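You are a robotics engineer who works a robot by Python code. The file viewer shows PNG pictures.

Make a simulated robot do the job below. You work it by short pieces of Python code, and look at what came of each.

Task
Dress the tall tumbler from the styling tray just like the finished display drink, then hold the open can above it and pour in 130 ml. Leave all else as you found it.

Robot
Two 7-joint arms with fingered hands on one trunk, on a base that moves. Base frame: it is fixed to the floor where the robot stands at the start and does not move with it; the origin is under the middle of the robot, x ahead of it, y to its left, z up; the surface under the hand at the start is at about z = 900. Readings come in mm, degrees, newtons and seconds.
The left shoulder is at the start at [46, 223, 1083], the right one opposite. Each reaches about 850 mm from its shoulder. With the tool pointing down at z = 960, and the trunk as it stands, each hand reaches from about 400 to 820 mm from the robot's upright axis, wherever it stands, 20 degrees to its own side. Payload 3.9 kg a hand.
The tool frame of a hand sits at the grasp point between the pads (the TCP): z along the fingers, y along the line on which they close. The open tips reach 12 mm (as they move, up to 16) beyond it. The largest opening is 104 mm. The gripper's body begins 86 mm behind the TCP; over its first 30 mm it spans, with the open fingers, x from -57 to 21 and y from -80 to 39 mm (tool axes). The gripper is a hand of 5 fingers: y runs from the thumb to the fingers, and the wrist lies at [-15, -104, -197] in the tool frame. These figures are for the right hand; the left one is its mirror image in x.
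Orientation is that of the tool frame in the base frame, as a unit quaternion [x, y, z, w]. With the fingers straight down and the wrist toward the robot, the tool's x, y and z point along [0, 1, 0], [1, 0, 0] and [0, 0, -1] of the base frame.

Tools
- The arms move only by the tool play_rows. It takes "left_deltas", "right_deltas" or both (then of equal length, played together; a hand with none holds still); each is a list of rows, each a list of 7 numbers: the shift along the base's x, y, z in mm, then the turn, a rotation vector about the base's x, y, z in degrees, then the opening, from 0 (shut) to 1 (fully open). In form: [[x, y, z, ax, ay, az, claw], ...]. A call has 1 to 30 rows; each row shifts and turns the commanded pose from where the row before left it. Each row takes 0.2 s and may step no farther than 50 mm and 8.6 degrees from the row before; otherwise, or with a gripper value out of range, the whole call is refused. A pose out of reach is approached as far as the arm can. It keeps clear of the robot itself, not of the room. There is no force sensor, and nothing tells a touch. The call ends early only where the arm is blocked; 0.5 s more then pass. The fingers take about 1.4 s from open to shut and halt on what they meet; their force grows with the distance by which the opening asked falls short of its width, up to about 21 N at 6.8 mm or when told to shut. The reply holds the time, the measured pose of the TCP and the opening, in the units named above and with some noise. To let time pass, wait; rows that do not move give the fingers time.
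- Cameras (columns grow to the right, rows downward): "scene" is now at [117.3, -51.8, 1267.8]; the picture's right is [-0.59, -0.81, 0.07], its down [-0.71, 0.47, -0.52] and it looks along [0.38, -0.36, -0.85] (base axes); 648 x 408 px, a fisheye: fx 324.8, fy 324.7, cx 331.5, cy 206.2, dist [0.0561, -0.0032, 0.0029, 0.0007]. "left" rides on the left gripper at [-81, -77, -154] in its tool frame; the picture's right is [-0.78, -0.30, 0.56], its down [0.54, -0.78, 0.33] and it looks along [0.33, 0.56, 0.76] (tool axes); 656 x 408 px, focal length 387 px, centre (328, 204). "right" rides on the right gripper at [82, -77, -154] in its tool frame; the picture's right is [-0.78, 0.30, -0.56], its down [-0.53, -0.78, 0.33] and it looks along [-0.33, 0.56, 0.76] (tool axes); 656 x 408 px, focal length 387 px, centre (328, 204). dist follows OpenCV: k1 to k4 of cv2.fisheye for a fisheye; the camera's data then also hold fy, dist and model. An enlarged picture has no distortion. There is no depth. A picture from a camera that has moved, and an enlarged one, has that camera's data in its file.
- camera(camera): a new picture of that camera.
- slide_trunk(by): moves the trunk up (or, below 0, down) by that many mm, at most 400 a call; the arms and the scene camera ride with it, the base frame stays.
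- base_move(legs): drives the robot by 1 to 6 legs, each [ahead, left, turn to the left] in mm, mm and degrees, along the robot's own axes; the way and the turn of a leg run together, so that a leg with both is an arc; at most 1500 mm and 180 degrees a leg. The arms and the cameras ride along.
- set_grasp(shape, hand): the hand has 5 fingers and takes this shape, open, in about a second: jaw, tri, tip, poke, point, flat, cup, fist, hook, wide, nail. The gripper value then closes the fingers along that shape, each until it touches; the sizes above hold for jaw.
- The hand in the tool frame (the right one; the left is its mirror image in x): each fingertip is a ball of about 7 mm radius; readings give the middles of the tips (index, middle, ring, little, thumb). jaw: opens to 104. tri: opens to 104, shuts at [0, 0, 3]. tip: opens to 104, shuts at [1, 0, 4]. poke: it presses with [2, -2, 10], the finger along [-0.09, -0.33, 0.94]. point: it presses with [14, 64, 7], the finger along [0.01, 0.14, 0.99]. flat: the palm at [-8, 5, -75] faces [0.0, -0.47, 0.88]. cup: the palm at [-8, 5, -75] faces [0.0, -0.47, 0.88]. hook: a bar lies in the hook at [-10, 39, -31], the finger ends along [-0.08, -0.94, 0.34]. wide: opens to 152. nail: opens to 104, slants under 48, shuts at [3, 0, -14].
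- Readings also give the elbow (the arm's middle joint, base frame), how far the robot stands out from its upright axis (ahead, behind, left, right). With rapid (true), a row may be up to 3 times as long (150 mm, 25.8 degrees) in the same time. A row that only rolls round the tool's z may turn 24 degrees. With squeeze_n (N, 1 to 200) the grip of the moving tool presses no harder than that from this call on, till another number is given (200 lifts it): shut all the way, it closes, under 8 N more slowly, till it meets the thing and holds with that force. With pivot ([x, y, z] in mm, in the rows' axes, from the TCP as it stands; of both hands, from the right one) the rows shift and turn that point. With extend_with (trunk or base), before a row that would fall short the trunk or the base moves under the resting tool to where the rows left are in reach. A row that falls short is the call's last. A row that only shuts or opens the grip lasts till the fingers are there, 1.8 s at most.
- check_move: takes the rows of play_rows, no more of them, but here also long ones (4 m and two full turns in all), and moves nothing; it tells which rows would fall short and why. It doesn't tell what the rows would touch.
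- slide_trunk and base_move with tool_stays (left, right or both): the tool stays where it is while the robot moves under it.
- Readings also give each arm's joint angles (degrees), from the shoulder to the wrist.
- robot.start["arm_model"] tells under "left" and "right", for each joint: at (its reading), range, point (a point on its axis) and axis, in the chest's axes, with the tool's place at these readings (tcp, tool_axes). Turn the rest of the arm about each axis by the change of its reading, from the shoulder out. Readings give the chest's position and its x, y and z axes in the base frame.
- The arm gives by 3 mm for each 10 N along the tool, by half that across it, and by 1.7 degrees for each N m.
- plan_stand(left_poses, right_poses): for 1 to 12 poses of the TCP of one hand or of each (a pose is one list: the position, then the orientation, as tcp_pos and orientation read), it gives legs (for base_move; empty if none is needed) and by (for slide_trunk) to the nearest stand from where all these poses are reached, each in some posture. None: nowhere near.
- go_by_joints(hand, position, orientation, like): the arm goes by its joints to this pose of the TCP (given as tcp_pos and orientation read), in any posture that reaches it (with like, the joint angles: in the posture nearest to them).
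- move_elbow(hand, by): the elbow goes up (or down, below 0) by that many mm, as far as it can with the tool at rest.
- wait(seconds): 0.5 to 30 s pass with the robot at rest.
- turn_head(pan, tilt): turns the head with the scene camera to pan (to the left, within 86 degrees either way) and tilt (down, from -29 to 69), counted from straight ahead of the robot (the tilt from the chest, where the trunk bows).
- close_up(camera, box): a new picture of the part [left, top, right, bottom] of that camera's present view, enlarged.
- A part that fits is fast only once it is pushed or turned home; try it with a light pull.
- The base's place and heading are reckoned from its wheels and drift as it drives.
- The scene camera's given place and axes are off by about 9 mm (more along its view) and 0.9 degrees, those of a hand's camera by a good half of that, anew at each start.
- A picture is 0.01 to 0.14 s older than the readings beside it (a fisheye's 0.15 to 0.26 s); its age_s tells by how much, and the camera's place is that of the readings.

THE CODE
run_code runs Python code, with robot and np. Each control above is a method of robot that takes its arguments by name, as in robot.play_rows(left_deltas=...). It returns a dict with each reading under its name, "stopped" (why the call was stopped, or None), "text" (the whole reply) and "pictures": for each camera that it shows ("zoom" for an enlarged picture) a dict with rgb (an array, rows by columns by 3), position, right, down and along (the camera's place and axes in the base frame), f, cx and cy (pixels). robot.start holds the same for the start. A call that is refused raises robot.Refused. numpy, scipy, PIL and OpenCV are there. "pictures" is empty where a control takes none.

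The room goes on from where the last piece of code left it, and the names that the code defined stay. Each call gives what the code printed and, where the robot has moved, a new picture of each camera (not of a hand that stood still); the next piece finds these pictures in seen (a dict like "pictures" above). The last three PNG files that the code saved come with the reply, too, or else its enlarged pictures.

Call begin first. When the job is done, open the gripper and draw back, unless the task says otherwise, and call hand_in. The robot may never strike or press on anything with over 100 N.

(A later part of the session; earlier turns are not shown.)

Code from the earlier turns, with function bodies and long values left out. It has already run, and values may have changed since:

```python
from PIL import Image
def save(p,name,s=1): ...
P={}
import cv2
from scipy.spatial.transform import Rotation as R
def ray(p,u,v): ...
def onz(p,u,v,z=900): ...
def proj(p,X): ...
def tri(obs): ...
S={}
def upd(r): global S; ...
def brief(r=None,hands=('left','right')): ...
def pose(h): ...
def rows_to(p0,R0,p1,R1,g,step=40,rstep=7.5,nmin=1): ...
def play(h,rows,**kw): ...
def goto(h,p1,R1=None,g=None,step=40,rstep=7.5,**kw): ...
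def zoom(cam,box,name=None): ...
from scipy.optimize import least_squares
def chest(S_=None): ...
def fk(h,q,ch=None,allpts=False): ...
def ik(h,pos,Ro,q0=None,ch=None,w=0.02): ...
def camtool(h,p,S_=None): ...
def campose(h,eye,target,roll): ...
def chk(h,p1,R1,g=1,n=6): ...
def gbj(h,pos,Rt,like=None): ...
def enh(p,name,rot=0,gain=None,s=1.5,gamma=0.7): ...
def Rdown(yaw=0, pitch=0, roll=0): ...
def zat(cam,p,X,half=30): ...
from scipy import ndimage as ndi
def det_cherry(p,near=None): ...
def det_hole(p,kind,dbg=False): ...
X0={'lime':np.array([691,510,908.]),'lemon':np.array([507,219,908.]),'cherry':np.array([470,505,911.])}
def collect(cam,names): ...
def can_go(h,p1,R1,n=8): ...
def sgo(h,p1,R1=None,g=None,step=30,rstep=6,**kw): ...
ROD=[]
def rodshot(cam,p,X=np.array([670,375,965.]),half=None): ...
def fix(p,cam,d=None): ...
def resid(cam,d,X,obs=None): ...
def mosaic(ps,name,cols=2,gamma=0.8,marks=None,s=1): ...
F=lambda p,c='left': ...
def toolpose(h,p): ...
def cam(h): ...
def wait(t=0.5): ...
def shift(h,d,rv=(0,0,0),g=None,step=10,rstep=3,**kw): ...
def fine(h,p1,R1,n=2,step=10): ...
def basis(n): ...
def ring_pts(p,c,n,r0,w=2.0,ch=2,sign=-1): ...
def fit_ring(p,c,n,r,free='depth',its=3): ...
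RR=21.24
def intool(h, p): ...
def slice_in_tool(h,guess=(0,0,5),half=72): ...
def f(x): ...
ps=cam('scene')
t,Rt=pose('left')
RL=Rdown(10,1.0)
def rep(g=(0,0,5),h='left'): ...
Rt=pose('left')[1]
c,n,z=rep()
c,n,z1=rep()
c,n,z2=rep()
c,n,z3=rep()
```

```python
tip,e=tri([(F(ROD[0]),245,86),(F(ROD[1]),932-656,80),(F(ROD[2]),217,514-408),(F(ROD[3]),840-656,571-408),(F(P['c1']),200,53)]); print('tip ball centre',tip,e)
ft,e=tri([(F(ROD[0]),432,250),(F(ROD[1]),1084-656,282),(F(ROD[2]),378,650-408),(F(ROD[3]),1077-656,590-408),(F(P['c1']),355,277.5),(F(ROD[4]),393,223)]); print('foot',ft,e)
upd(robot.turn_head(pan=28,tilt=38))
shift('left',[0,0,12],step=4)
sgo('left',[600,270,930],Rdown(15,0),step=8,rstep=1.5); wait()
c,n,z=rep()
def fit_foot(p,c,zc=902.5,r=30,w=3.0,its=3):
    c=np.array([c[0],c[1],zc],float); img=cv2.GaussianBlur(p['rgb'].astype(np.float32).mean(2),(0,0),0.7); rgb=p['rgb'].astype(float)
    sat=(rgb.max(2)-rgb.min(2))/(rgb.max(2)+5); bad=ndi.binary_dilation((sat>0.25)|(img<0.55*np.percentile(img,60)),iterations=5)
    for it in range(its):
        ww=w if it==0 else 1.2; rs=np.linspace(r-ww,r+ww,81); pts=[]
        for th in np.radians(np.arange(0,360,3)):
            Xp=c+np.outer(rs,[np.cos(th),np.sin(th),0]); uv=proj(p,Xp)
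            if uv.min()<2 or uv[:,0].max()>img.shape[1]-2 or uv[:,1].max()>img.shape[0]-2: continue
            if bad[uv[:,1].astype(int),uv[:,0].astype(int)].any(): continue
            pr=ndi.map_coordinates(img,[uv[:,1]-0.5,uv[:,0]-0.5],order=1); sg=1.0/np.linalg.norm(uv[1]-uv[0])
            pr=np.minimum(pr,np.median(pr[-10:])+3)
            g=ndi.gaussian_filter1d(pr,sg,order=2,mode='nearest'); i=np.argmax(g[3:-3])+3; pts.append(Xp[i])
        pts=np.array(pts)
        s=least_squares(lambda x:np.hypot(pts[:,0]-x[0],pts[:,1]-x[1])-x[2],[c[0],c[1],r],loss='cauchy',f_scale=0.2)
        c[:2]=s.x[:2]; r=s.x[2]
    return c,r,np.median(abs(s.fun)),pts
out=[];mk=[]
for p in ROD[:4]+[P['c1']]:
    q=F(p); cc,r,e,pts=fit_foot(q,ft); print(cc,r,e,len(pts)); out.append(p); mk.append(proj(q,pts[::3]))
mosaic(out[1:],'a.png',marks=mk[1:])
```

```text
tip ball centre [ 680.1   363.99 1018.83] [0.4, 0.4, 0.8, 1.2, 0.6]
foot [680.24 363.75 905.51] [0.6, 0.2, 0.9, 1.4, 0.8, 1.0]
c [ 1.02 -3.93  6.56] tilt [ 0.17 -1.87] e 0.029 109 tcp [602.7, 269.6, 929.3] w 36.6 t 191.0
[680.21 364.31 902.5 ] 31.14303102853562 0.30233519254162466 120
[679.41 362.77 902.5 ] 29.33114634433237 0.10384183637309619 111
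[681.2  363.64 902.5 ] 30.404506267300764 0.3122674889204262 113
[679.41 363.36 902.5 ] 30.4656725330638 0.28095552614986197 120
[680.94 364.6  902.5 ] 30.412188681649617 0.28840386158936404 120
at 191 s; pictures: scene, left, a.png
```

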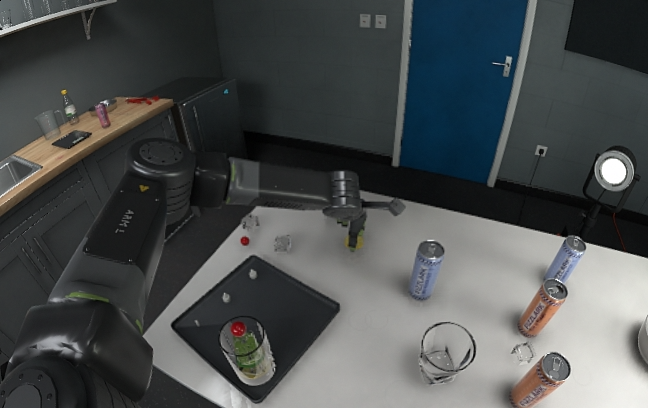

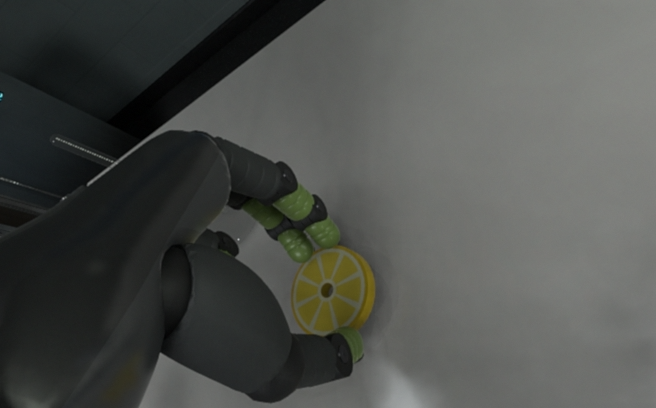

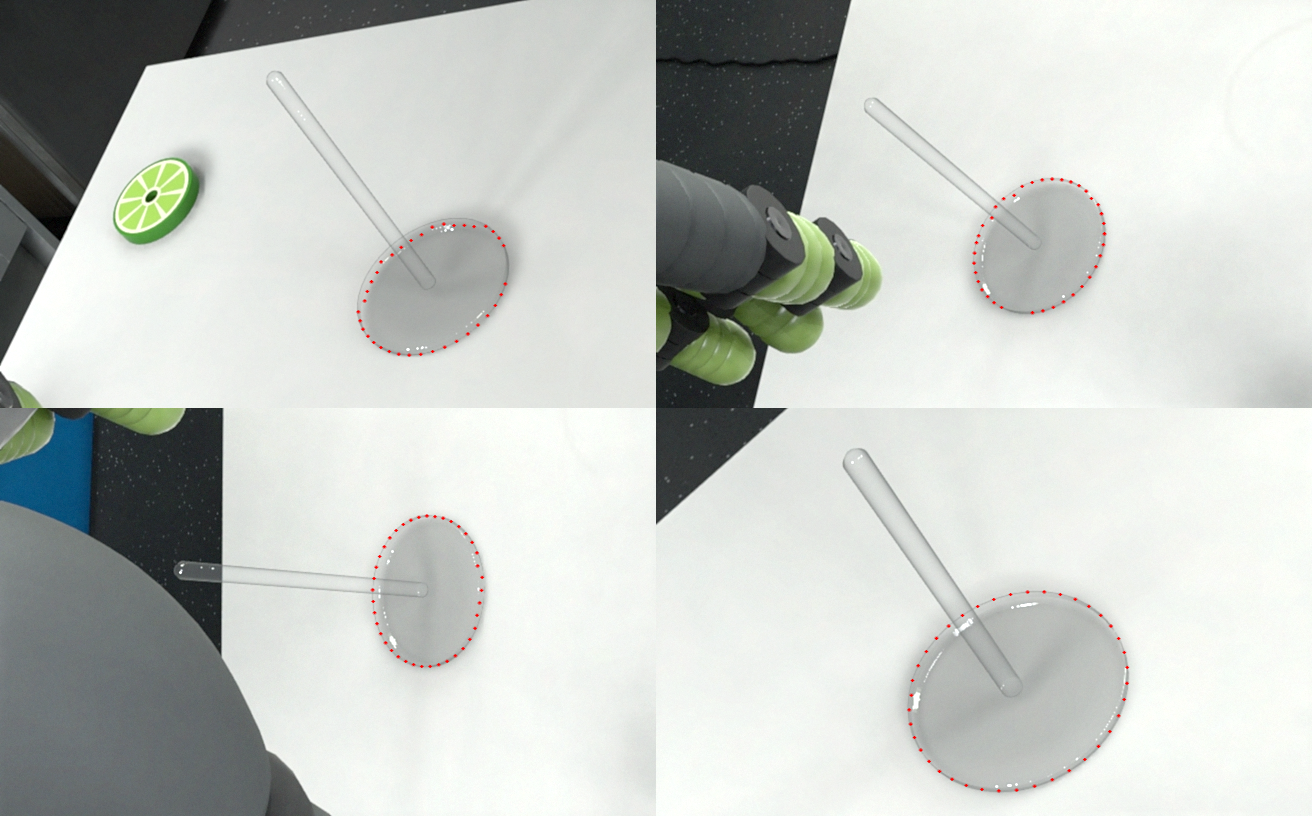

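```python
RT=Rdown(25,0)
sgo('left',[620,300,1085],RT,step=12,rstep=1.5)
sgo('left',[683,366,1085],RT,step=10,rstep=1.5); wait()
c,n,z=rep(); brief(hands=['left'])
def rodview(h,xy,half=50,tipz=1018.8):
    p=cam(h); q=F(p,h)
    zt=zat(h,q,np.array([xy[0],xy[1],tipz]),half=34); zf=zat(h,q,np.array([xy[0],xy[1],905.5]),half=45)
    qt,qf=F(zt,h),F(zf,h)
    return zt,zf,proj(qt,[xy[0],xy[1],tipz]),proj(qf,[xy[0],xy[1],905.5])
zt,zf,a,b=rodview('left',(680.2,363.9)); print(a,b)
mosaic([zt],'a.png',marks=[a],s=2); mosaic([zf],'b.png',marks=[b],s=2)
```

```text
c [  7.16  -6.02 -17.81] tilt [-1.42 -9.78] e 0.618 45 tcp [682.1, 367.5, 1085.0] w 36.5 t 197.1
t 197.1 stopped None
left [682.1, 367.5, 1085.0] [0.538, 0.843, 0.0, 0.001] w 36.5 J [101.9, 36.2, -107.3, 53.8, 76.7, -60.3, 48.8] elb [284.9, 400.3, 1293.9]
[326.73 203.97] [329.4 203.2]
at 197 s; pictures: scene, left, a.png, b.png
```

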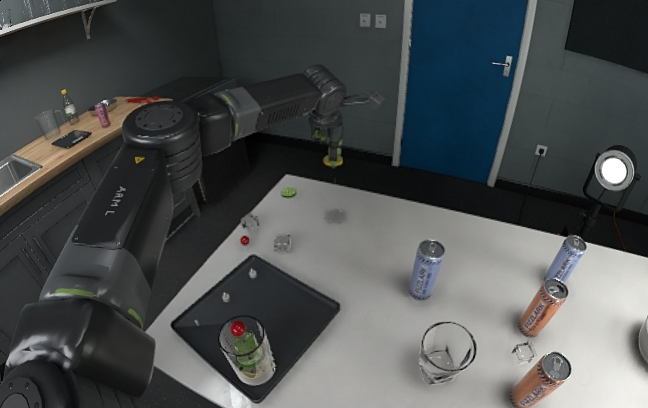

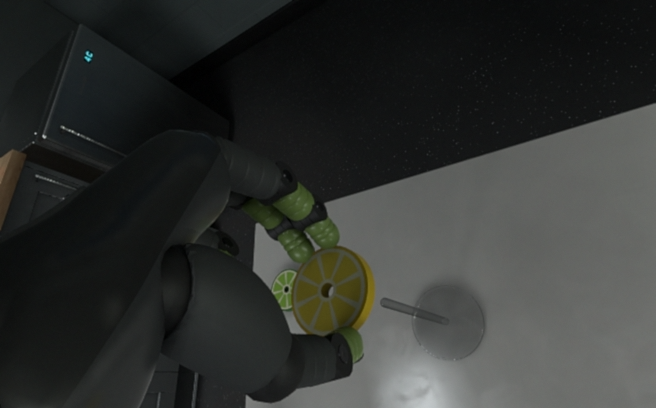

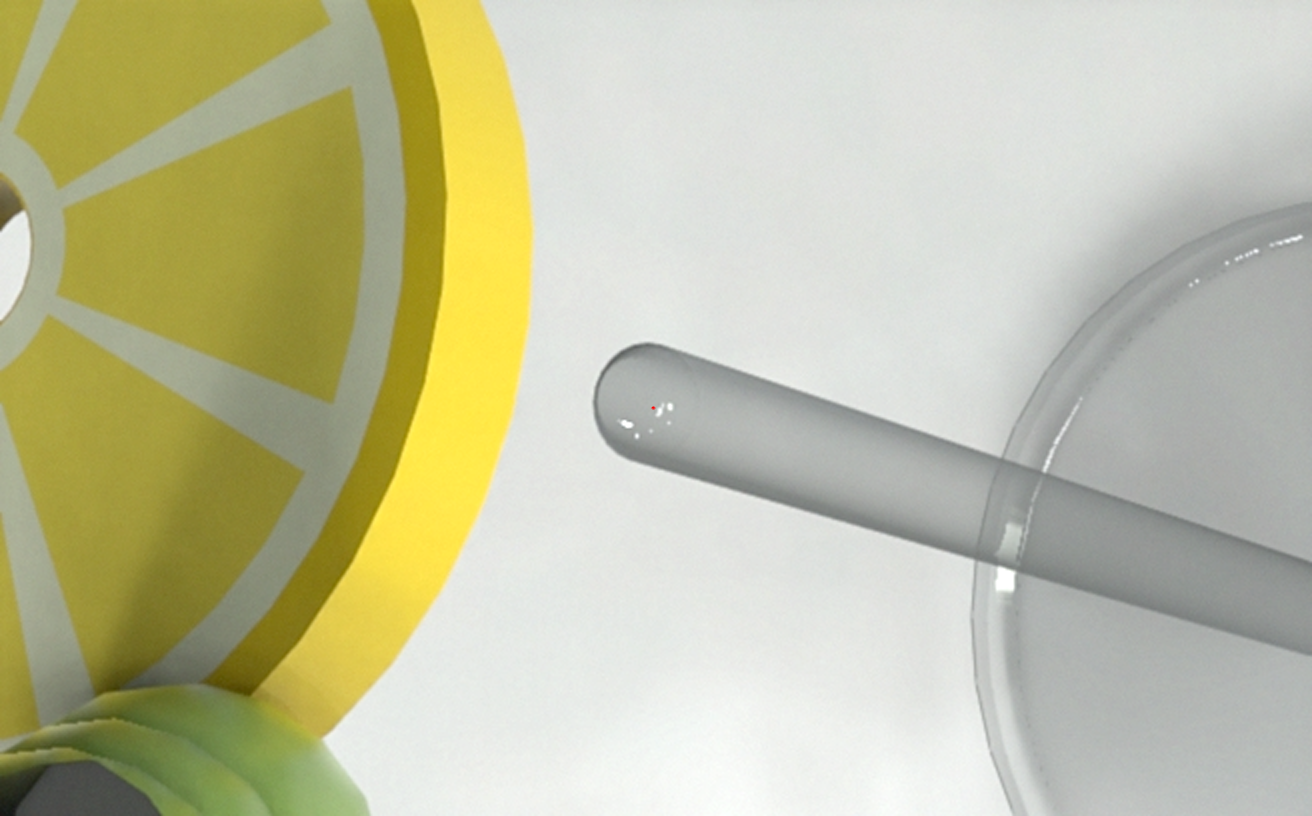

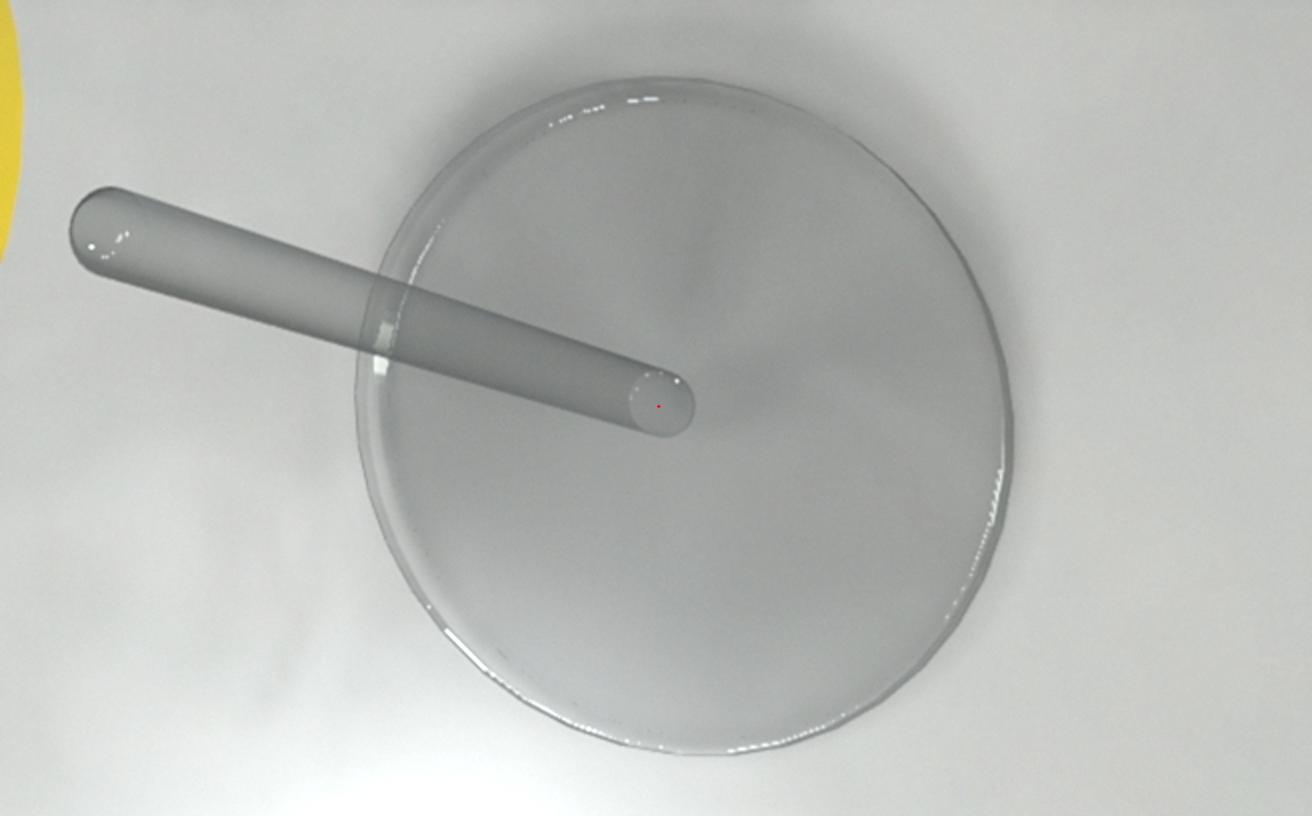

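```python
def slice_in_tool(h,guess=(0,0,5),half=72,n0=(0,0,1)):
    p=cam(h); z=zat(h,intool(h,p),np.array(guess,float),half=half); q=intool(h,z)
    best=None
    inits=[np.array(guess,float)]
    d=det_hole(z,'x')
    if d is not None: inits.append(onz(q,d[0],d[1],guess[2]))
    for c0 in inits:
        try: c,n,r,e,k=fit_ring(q,c0,n0,RR,'depth',its=4)
        except Exception as ex: continue
        if best is None or e/k<best[2]/best[3]: best=(c,n,e,k,z)
    return best
def rod_model(q,xy,z0,z1,rr=3.0,foot=True,tipz=None):
    # silhouette points and outward normals (3D) of a vertical rod
    o=q['position']; d=np.array([xy[0]-o[0],xy[1]-o[1],0]); d/=np.linalg.norm(d); s=np.array([-d[1],d[0],0])
    P_=[];N_=[]
    for zz in np.linspace(z0,z1,40):
        for sg in (1,-1): P_.append(np.array([xy[0],xy[1],zz])+sg*rr*s); N_.append(sg*s)
    W=[1.0]*len(P_)
    if foot:
        for th in np.radians(np.linspace(-80,80,20)):
            nn=-d*np.cos(th)+s*np.sin(th); P_.append(np.array([xy[0],xy[1],905.5])+rr*nn); N_.append(nn); W.append(3.0)
    if tipz:
        cc=np.array([xy[0],xy[1],tipz]); v=(cc-o)/np.linalg.norm(cc-o); up=np.cross(v,s); up*=np.sign(up[2])
        for th in np.radians(np.linspace(-80,80,20)):
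            nn=up*np.cos(th)+s*np.sin(th); P_.append(cc+rr*nn); N_.append(nn); W.append(1.5)
    return np.array(P_),np.array(N_),np.array(W)
def fit_rod(q,xy,z0=912,z1=975,foot=True,tipz=None,rng=2.5):
    img=cv2.GaussianBlur(q['rgb'].astype(np.float32).mean(2),(0,0),0.8); gy,gx=np.gradient(img)
    P_,N_,W=rod_model(q,xy,z0,z1,foot=foot,tipz=tipz)
    def score(dx,dy):
        uv=proj(q,P_+[dx,dy,0]); nv=proj(q,P_+[dx,dy,0]+0.3*N_)-uv; nv/=np.linalg.norm(nv,axis=1)[:,None]
        cs=[uv[:,1]-0.5,uv[:,0]-0.5]; g=ndi.map_coordinates(gx,cs,order=1)*nv[:,0]+ndi.map_coordinates(gy,cs,order=1)*nv[:,1]
        return (W*np.clip(g,-1,2.5)).sum()/W.sum()
    b=(0,0)
    for st,rg in ((0.2,rng),(0.05,0.3)):
        b=max([(b[0]+i,b[1]+j) for i in np.arange(-rg,rg+1e-6,st) for j in np.arange(-rg,rg+1e-6,st)],key=lambda t:score(*t))
    return np.array(xy)+b,score(*b),proj(q,P_+[b[0],b[1],0])
RXY=np.array([680.2,363.9]); TIPZ=1018.8
def align_report(h,cguess,tipvis=False,z1=975,z0=912,foot=True):
    c,n,z=rep(cguess,h)
    p=cam(h); zf=zat(h,F(p,h),np.array([RXY[0],RXY[1],935]),half=50); q=F(zf,h)
    xy,sc,uv=fit_rod(q,RXY,z0=z0,z1=z1,tipz=TIPZ if tipvis else None,foot=foot)
    t,Rt=toolpose(h,zf); hb=t+Rt.apply(c+7*n)
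    print('rod',xy,'score %.2f'%sc,'hole bottom',hb,'offset rod-hole',xy-hb[:2],'gap %.1f'%(hb[2]-TIPZ-3),'axis tilt',np.degrees(Rt.apply(-n)[:2]))
    return c,n,xy-hb[:2],hb[2]-TIPZ-3,z,zf,uv,Rt
c,n,off,gap,z,zf,uv,Rt=align_report('left',(1,-4,6.6),True,1010)
shift('left',[off[0],off[1],-(gap-20)],step=6); wait()
c,n,off,gap,z,zf2,uv2,Rt=align_report('left',c,False,975)
mosaic([zf,zf2],'a.png',marks=[uv[::3],uv2[::3]])
```

```text
c [ 1.01 -3.91  6.67] tilt [-0.05 -2.02] e 0.022 103 tcp [682.1, 367.5, 1085.0] w 36.5 t 197.1
rod [680.4 363.7] score 2.42 hole bottom [ 677.96  365.92 1072.34] offset rod-hole [ 2.44 -2.22] gap 50.5 axis tilt [1.59 0.89]
c [ 1.   -3.92  6.67] tilt [-0.08 -2.01] e 0.021 103 tcp [684.4, 364.4, 1055.2] w 36.5 t 199.9
rod [679.35 363.85] score 2.50 hole bottom [ 680.24  364.32 1042.3 ] offset rod-hole [-0.89 -0.47] gap 20.5 axis tilt [1.58 0.89]
at 200 s; pictures: scene, left, a.png
```

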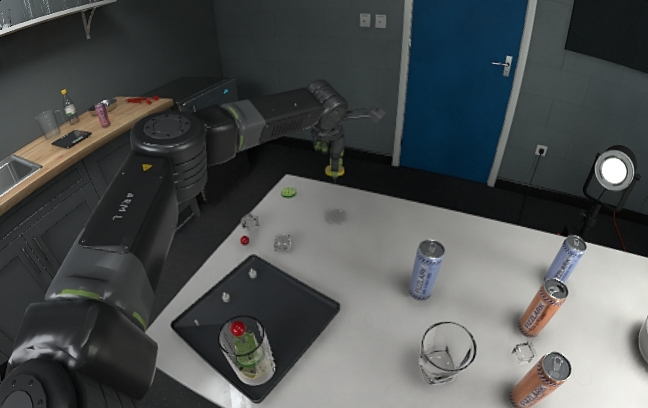

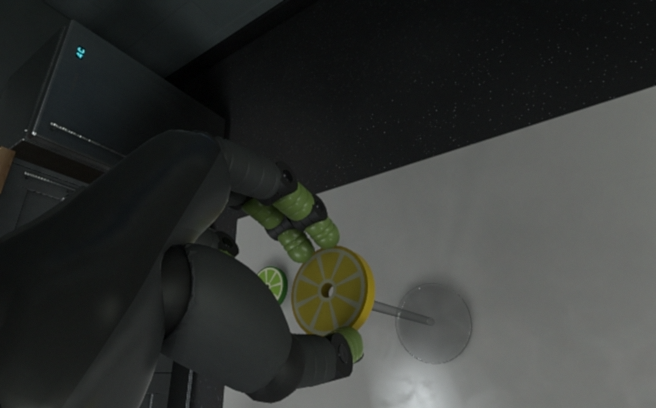

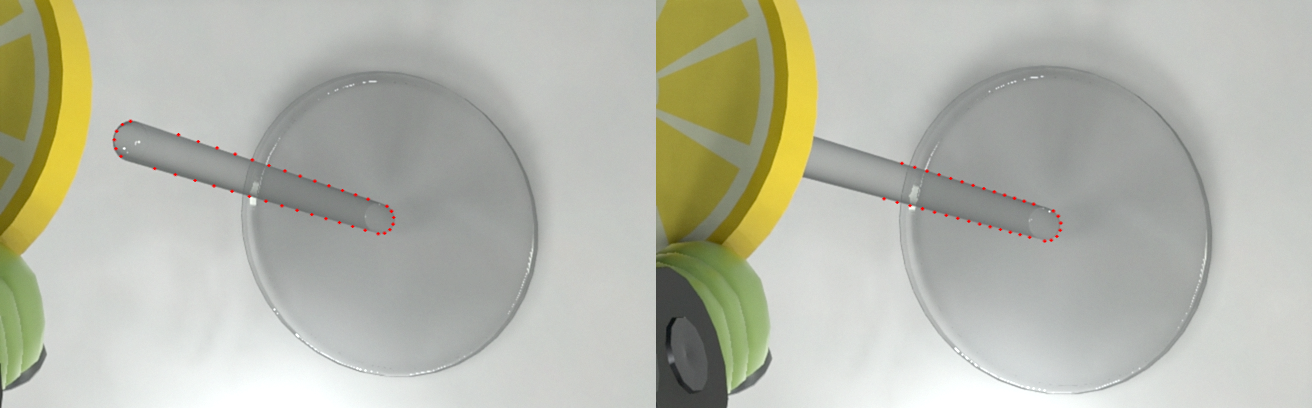

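```python
def level(h,n,Rt):
    u=Rt.apply(-n); return np.degrees([u[1],-u[0],0])
shift('left',[off[0],off[1],-(gap-8)],level('left',n,Rt),step=4); wait()
c,n,off,gap,z,zf2,uv2,Rt=align_report('left',c,False,965)
shift('left',[off[0],off[1],-(gap-2.5)],step=4); wait()
c,n,off,gap,z,zf2,uv2,Rt=align_report('left',c,False,965)
ps=cam('scene'); u,v=334,178
zs=zoom('scene',[u-27,v-27,u+27,v+27]); mosaic([zs],'a.png',s=1.5)
```

```text
c [ 1.02 -3.91  6.7 ] tilt [-0.1  -2.03] e 0.021 105 tcp [683.9, 363.8, 1042.8] w 36.5 t 201.5
rod [680.2 361.5] score 2.50 hole bottom [ 680.22  361.4  1029.25] offset rod-hole [-0.02  0.1 ] gap 7.5 axis tilt [0.33 0.13]
c [ 1.   -3.92  6.68] tilt [-0.11 -2.03] e 0.023 103 tcp [683.0, 364.6, 1038.1] w 36.5 t 202.6
rod [680.2  362.95] score 2.50 hole bottom [ 679.92  362.64 1025.84] offset rod-hole [0.28 0.31] gap 4.0 axis tilt [0.27 0.07]
at 203 s; pictures: scene, left, a.png
```

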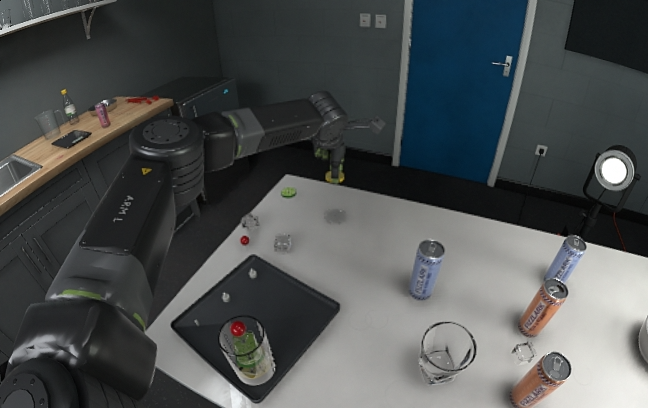

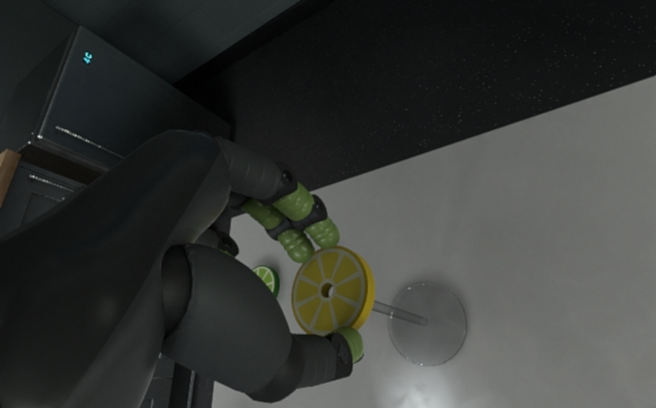

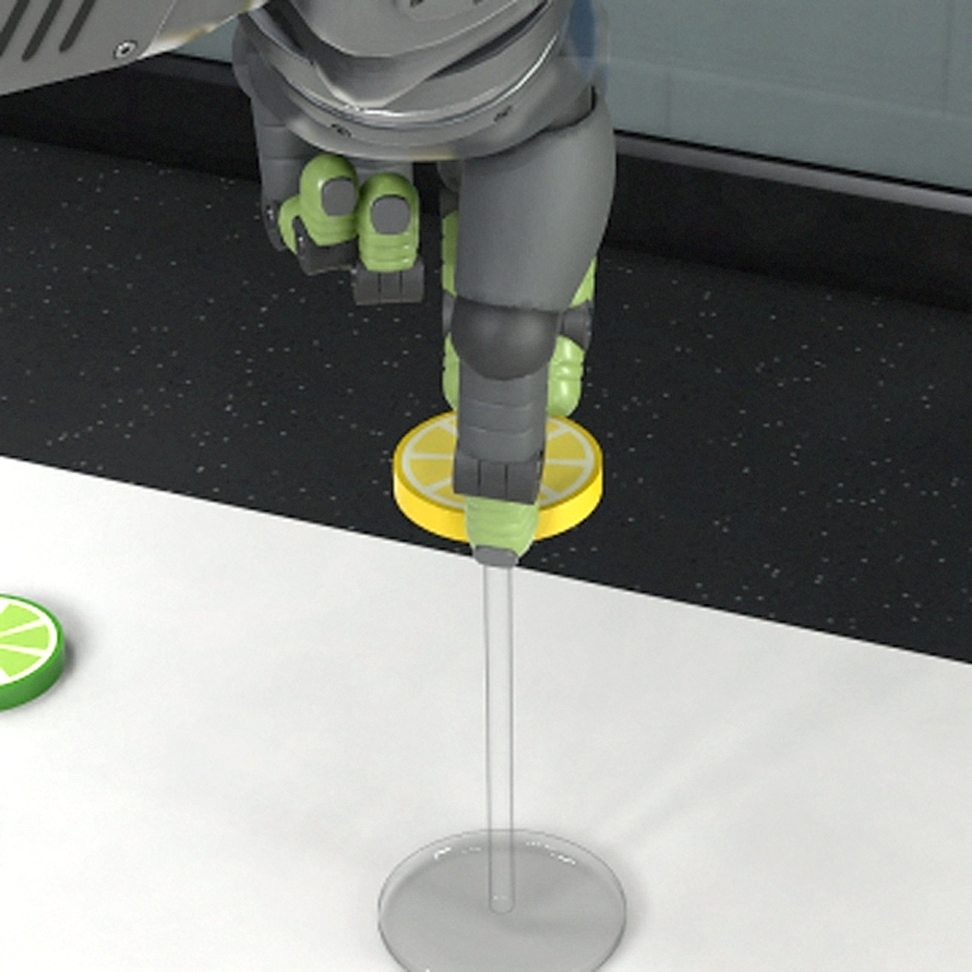

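```python
shift('left',[0.2,0.2,-8],step=1.5); wait()
c,n,off,gap,z1,zf2,uv2,Rt=align_report('left',c,False,960)
if abs(c[2]-6.7)<1.0:
    shift('left',[0,0,-8],step=1.5); wait()
    c,n,off,gap,z2,zf2,uv2,Rt=align_report('left',c,False,955)
    mosaic([z1,z2],'a.png')
else: mosaic([z1],'a.png')
```

```text
c [ 1.   -3.92  6.68] tilt [-0.1  -2.04] e 0.020 103 tcp [682.7, 364.0, 1031.4] w 36.5 t 204.5
rod [681.15 361.35] score 2.50 hole bottom [ 681.    361.93 1017.06] offset rod-hole [ 0.15 -0.58] gap -4.7 axis tilt [0.21 0.19]
c [ 1.01 -3.92  6.7 ] tilt [-0.09 -2.04] e 0.021 104 tcp [683.7, 363.3, 1021.3] w 36.5 t 206.4
rod [679.55 363.65] score 2.50 hole bottom [ 679.59  363.34 1009.17] offset rod-hole [-0.04  0.31] gap -12.6 axis tilt [0.24 0.11]
at 206 s; pictures: scene, left, a.png
```

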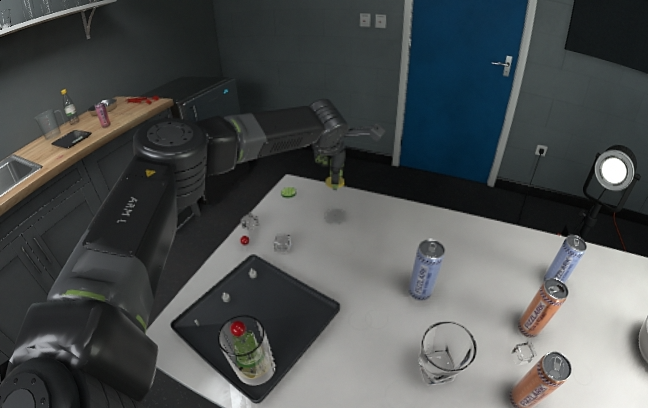

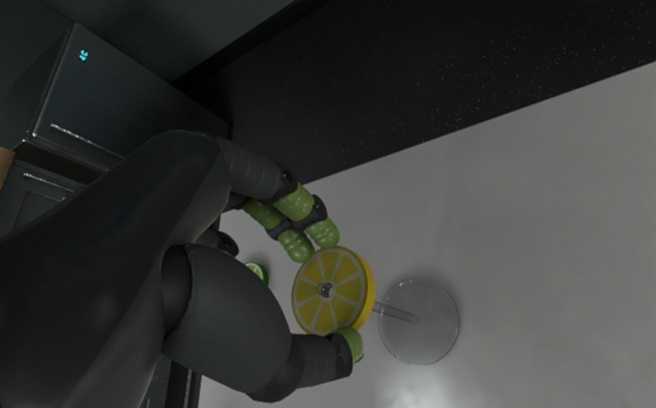

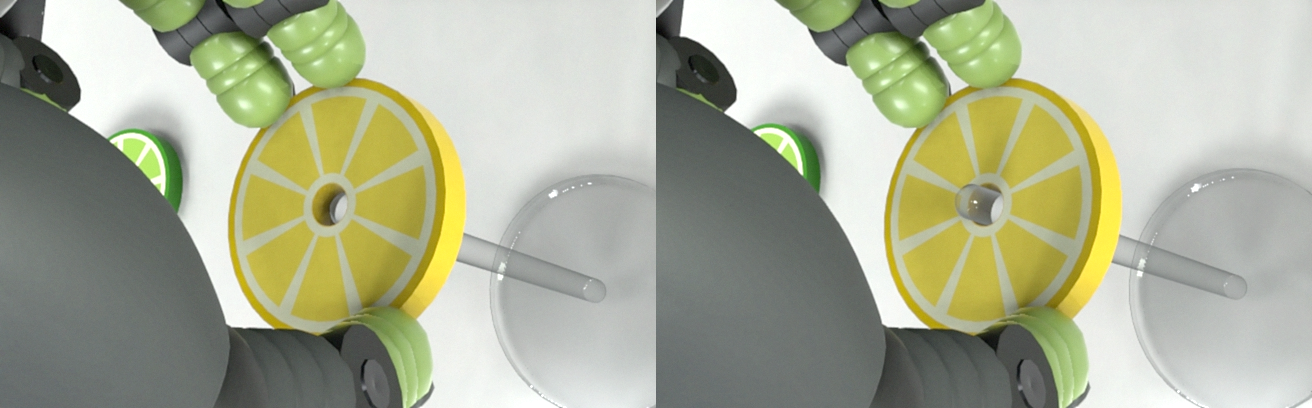

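```python
shift('left',[0,0,-30],step=3); wait()
c,n,z1=rep(c)
shift('left',[0,0,-31],step=3); wait()
c,n,z2=rep(c)
play('left',[[0,0,0,0,0,0,0.52]]); wait()
z3=zoom('left',[220,190,450,390])
shift('left',[0,0,110],step=12); wait()
mosaic([z1,z2,z3],'a.png')
ps=cam('scene'); zs=zoom('scene',[305,175,365,235]); mosaic([zs],'b.png')
```

```text
c [ 1.   -3.91  6.7 ] tilt [-0.15 -2.06] e 0.021 99 tcp [682.2, 364.5, 992.2] w 36.5 t 209.3
c [ 1.01 -3.92  6.79] tilt [-0.34 -2.13] e 0.021 100 tcp [683.4, 364.4, 961.3] w 36.3 t 212.3
at 217 s; pictures: scene, left, a.png, b.png
```

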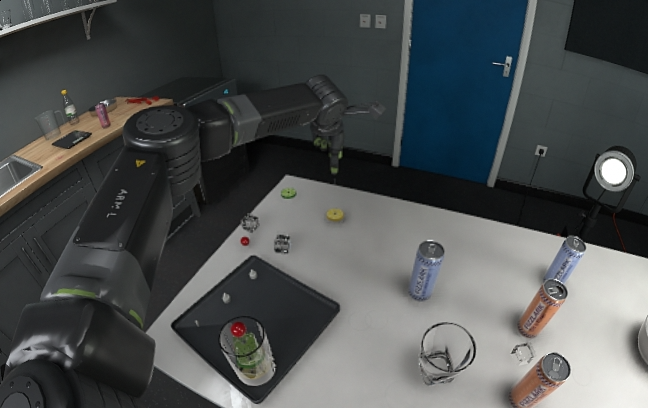

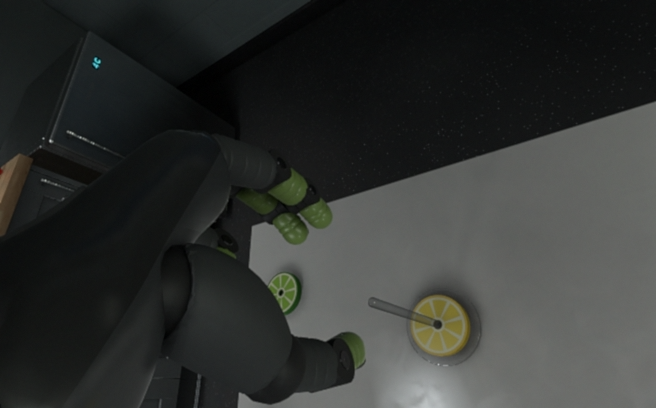

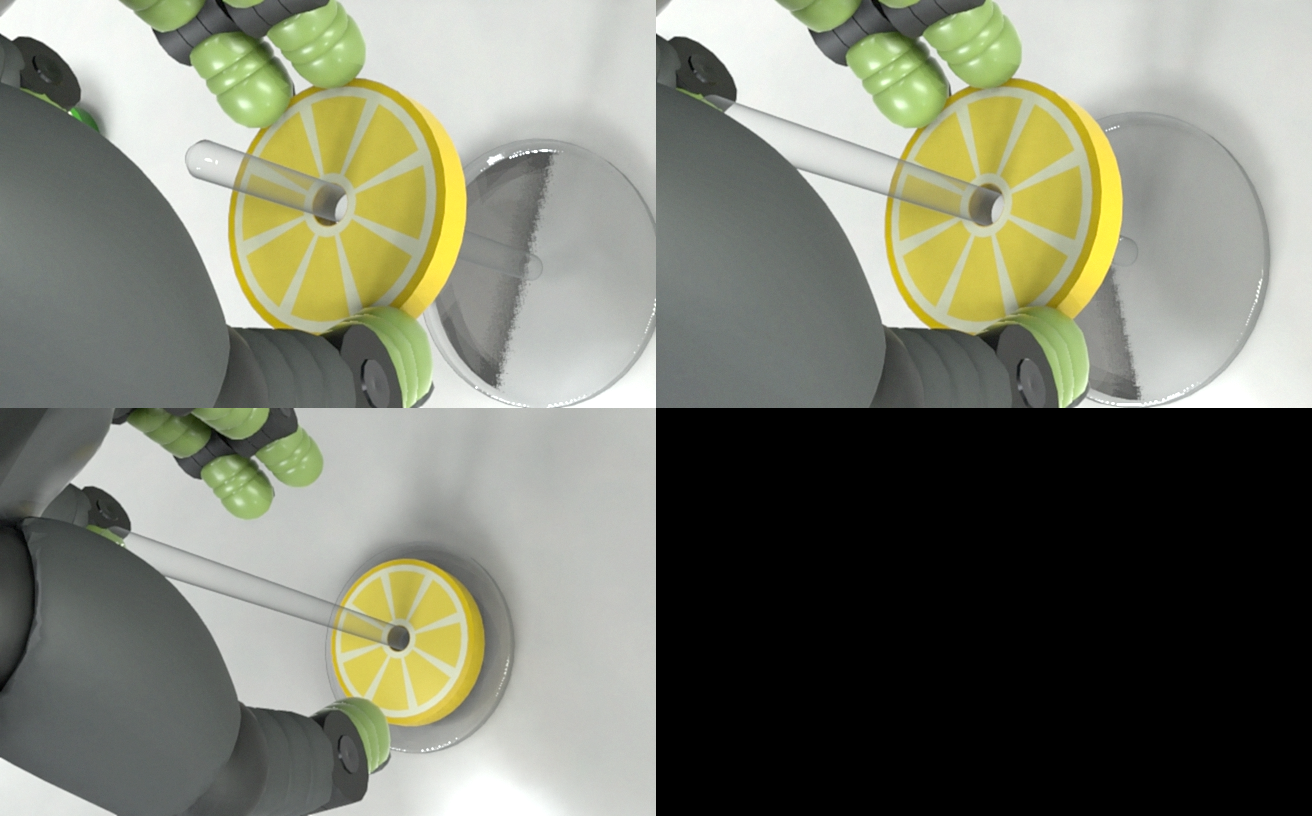

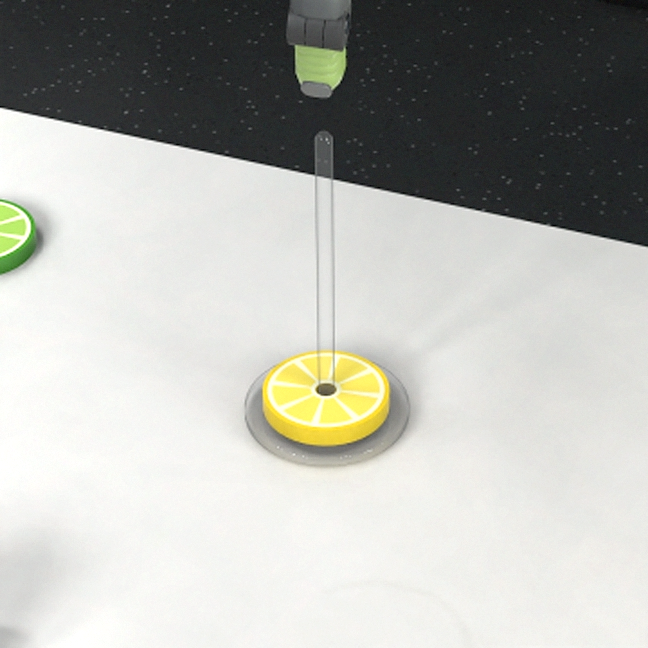

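```python
cA,e=tri([(F(P['b1']),977/2,229/2),(F(P['z6']),547,114)]); cB,e=tri([(F(P['b1']),177/2,428/2),(F(P['z6']),222,228)]); print(cA,cB)
sgo('left',[560,500,1060],Rdown(0)); wait()
p=cam('left'); q=F(p)
zA=zat('left',q,cA-[0,0,10],half=45); zB=zat('left',q,cB-[0,0,10],half=45); zC=zat('left',q,X0['cherry'],half=34)
P['cA1'],P['cB1']=zA,zB
mosaic([zA],'a.png',s=2); mosaic([zB],'b.png',s=2); mosaic([zC],'c.png')
```

```text
[514.7  421.13 932.22] [538.69 541.94 932.47]
at 220 s; pictures: scene, left, a.png, b.png, c.png
```

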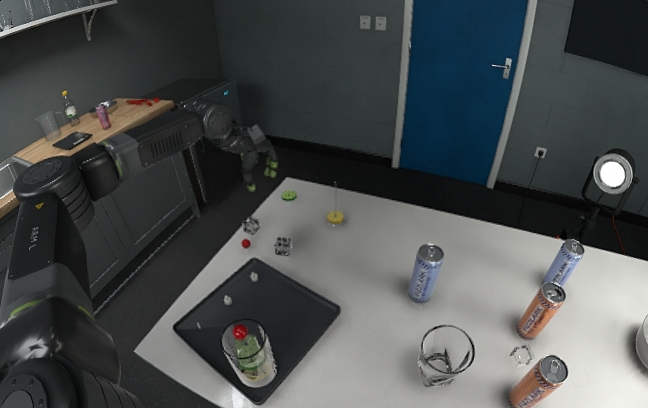

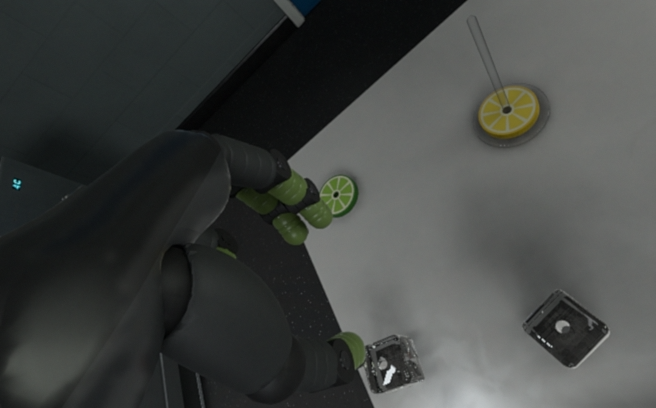

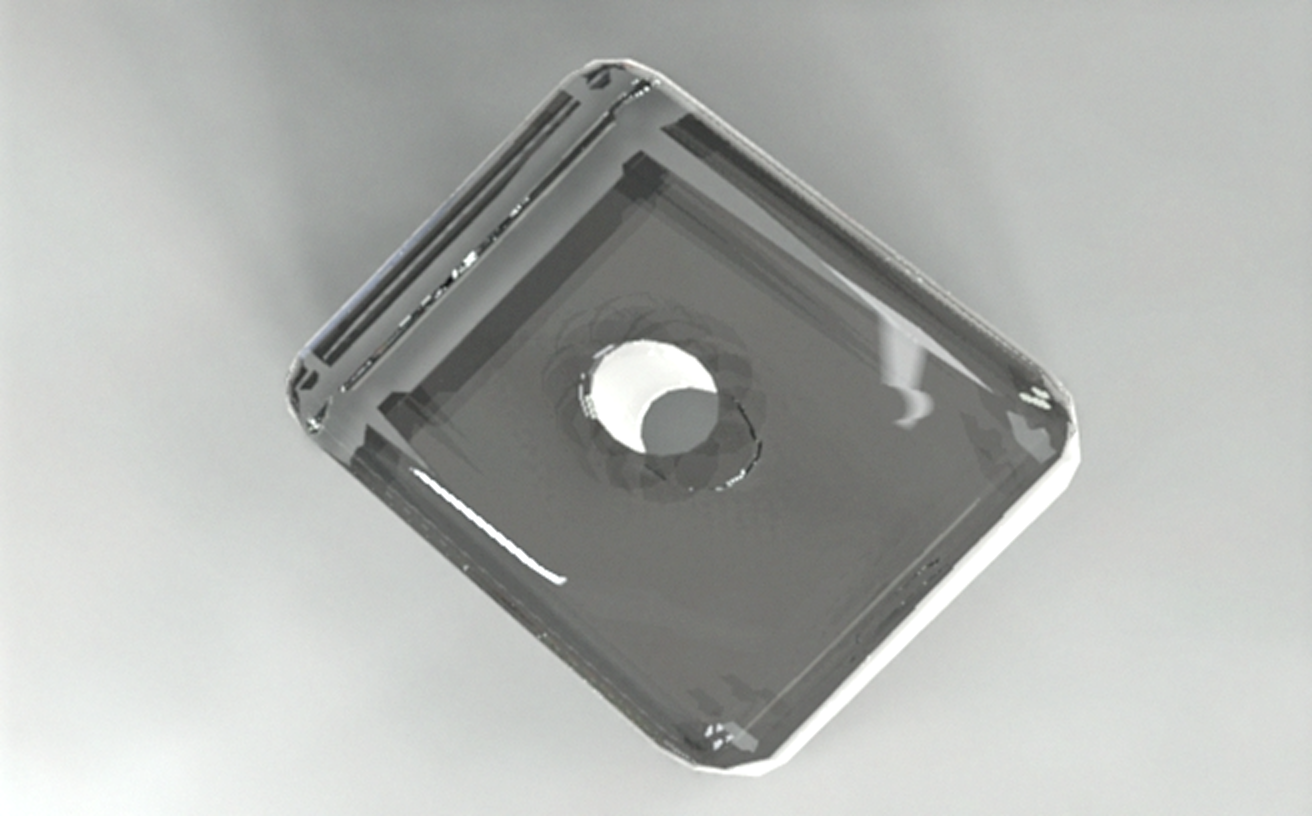

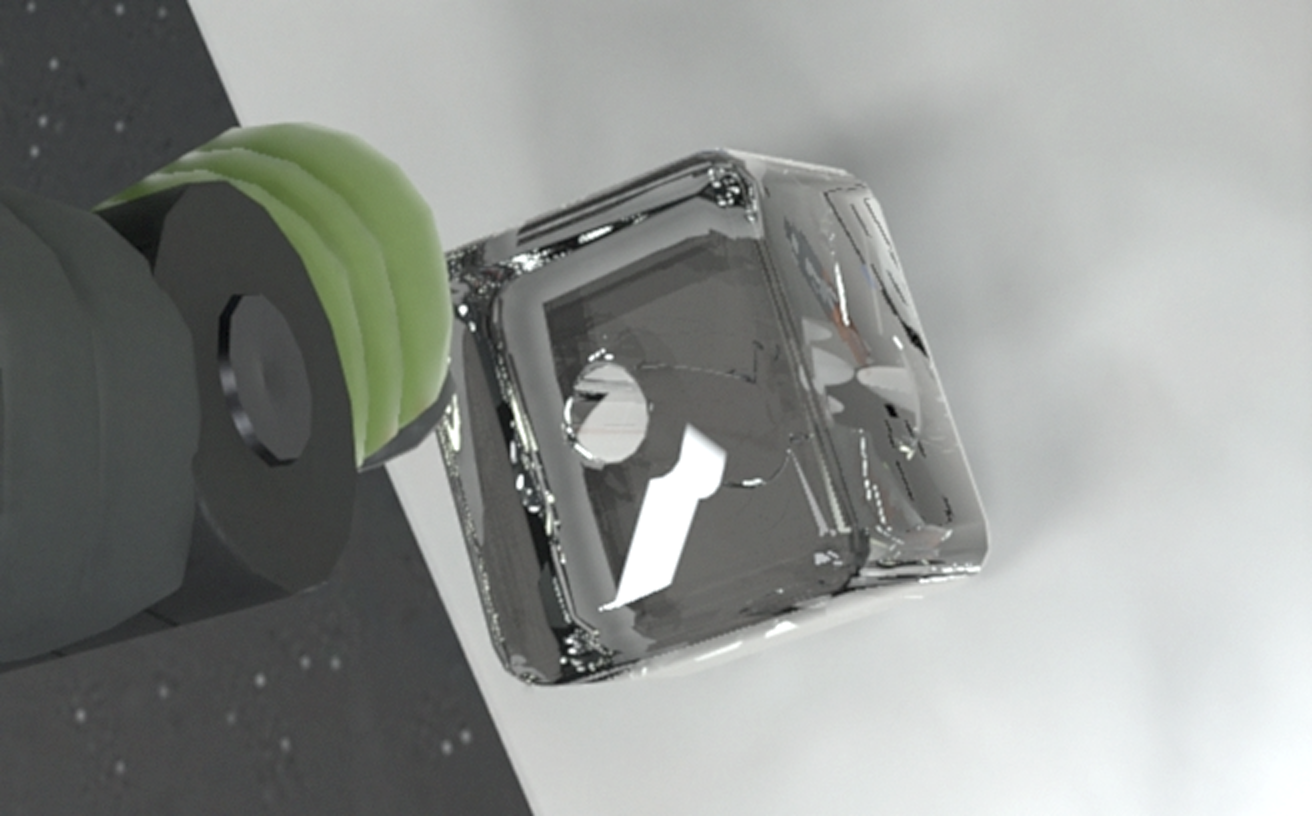

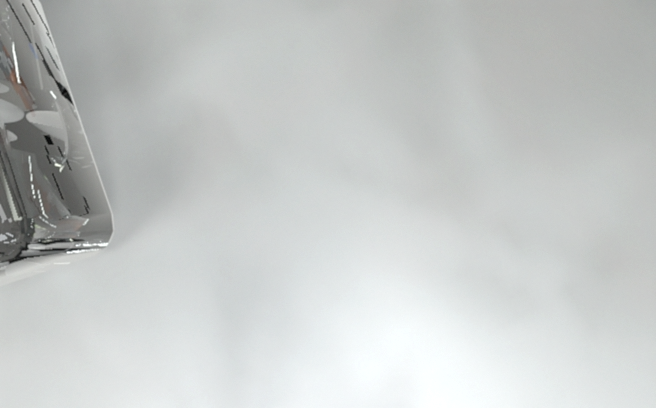

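```python
def box_tangent(o,d,c,Rb,half,r):
    oo=Rb.inv().apply(o-c); dd=Rb.inv().apply(d); t0=-oo@dd; ts=t0+np.linspace(-35,35,281)
    Q=np.abs(oo+np.outer(ts,dd))-(np.array(half)-r)
    return (np.linalg.norm(np.maximum(Q,0),axis=1)+np.minimum(Q.max(1),0)-r).min()
def fit_cube(obs,c0,yaw0):
    rays=[ray(p,u,v) for p,pts in obs for u,v in pts]
    def f(x): return np.r_[[box_tangent(o,d,np.array([x[0],x[1],900+x[5]]),R.from_euler('z',x[2],degrees=True),x[3:6],x[6]) for o,d in rays],(x[5]-16.1)*0.3,(x[6]-3)*0.1]
    s=least_squares(f,[c0[0],c0[1],yaw0,16,16,16.1,3],diff_step=1e-4); return s.x,np.abs(s.fun).max()
ptsA=np.array([(300,352),(430,219),(580,70),(660,75),(860,226),(1050,378),(1070,478),(930,613),(780,760),(680,760),(500,602),(320,445),(610,58),(287,390),(1080,445),(745,776)])/2
ptsB=np.array([(470,243),(600,193),(700,153),(745,152),(840,170),(878,200),(930,350),(987,520),(980,570),(800,626),(600,680),(540,686),(500,660),(465,530)])/2
for nm,pp,pts,c0 in (('A',P['cA1'],ptsA,cA),('B',P['cB1'],ptsB,cB)):
    best=min([fit_cube([(F(pp),pts)],c0,y) for y in (0,30,60)],key=lambda t:t[1]); print(nm,best)
print(tri([(F(P['b1']),977/2,229/2),(F(P['z6']),547,114),(F(P['cA1']),653/2,397/2)]),tri([(F(P['b1']),177/2,428/2),(F(P['z6']),222,228),(F(P['cB1']),608/2,413/2)]))
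q=F(P['cA1']); print([np.linalg.norm(onz(q,u/2,v/2,932.2)-onz(q,653/2,397/2,932.2)) for u,v in [(590,390),(718,405),(648,340),(660,455)]])
```

```text
A (array([513.96, 420.67,  19.62,  17.29,  17.31,  16.19,   3.45]), np.float64(0.19755346593475887))
B (array([538.38, 542.22,  -3.99,  17.05,  17.27,  15.81,   2.7 ]), np.float64(0.34938113778423574))
(array([514.38, 421.02, 932.65]), [0.1, 0.3, 0.5]) (array([538.43, 541.9 , 932.89]), [0.2, 0.2, 0.3])
[np.float64(3.658929770733434), np.float64(3.7064368039661444), np.float64(3.6865507210380652), np.float64(3.7050086335259023)]
at 220 s; pictures: none, as the robot has not moved
```

```python
def cube_edges(c,Rb,half=(17.2,17.2,16.4),r=3.0,o=None):
    # silhouette points of rounded box seen from o
    from scipy.spatial import ConvexHull
    cs=np.array([[i,j,k] for i in (-1,1) for j in (-1,1) for k in (-1,1)])*(np.array(half)-r)
    th=np.radians(np.arange(0,360,10)); pts=[]
    for x in c+Rb.apply(cs):
        a,b,n=basis(x-o); pts+=list(x+r*(np.outer(np.cos(th),a)+np.outer(np.sin(th),b)))
    return np.array(pts)
def draw_cube(q,c,Rb,name,s=2,extra=None):
    from scipy.spatial import ConvexHull
    a=q['rgb'].astype(float)/255; a=np.clip(a/max(np.percentile(a,99),0.2),0,1)**0.8
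    a=cv2.resize((a*255).astype(np.uint8),None,fx=s,fy=s,interpolation=cv2.INTER_CUBIC)
    uv=proj(q,cube_edges(c,Rb,o=q['position']))*s-0.5; hv=uv[ConvexHull(uv).vertices]
    cv2.polylines(a,[np.round(hv*16).astype(np.int32)],True,(255,0,0),1,cv2.LINE_AA,4)
    th=np.radians(np.arange(0,360,10))
    for zz,col in ((16.4,(255,0,0)),(-16.4,(0,120,255))):
        uv=proj(q,c+Rb.apply(np.c_[3.7*np.cos(th),3.7*np.sin(th),np.full(36,zz)]))*s-0.5
        cv2.polylines(a,[np.round(uv*16).astype(np.int32)],True,col,1,cv2.LINE_AA,4)
    if extra is not None:
        for uv in extra: cv2.circle(a,(int(uv[0]*s),int(uv[1]*s)),1,(0,200,0),-1)
    Image.fromarray(a).save(name)
CA=np.array([514.2,420.9,916.4]); RA=Rdown(19.6)
sgo('left',[514.2,420.9,1000],RA,g=0.55); sgo('left',[514.2,420.9,950],RA,step=12); wait()
p=cam('left'); z=zat('left',F(p),CA,half=70); draw_cube(F(z),CA,R.from_euler('z',19.6,degrees=True),'a.png'); print(toolpose('left',p)[0],S['left_tcp_pos'])
```

```text
[514.88 421.19 949.55] [513.6, 421.4, 948.4]
at 223 s; pictures: scene, left, a.png
```

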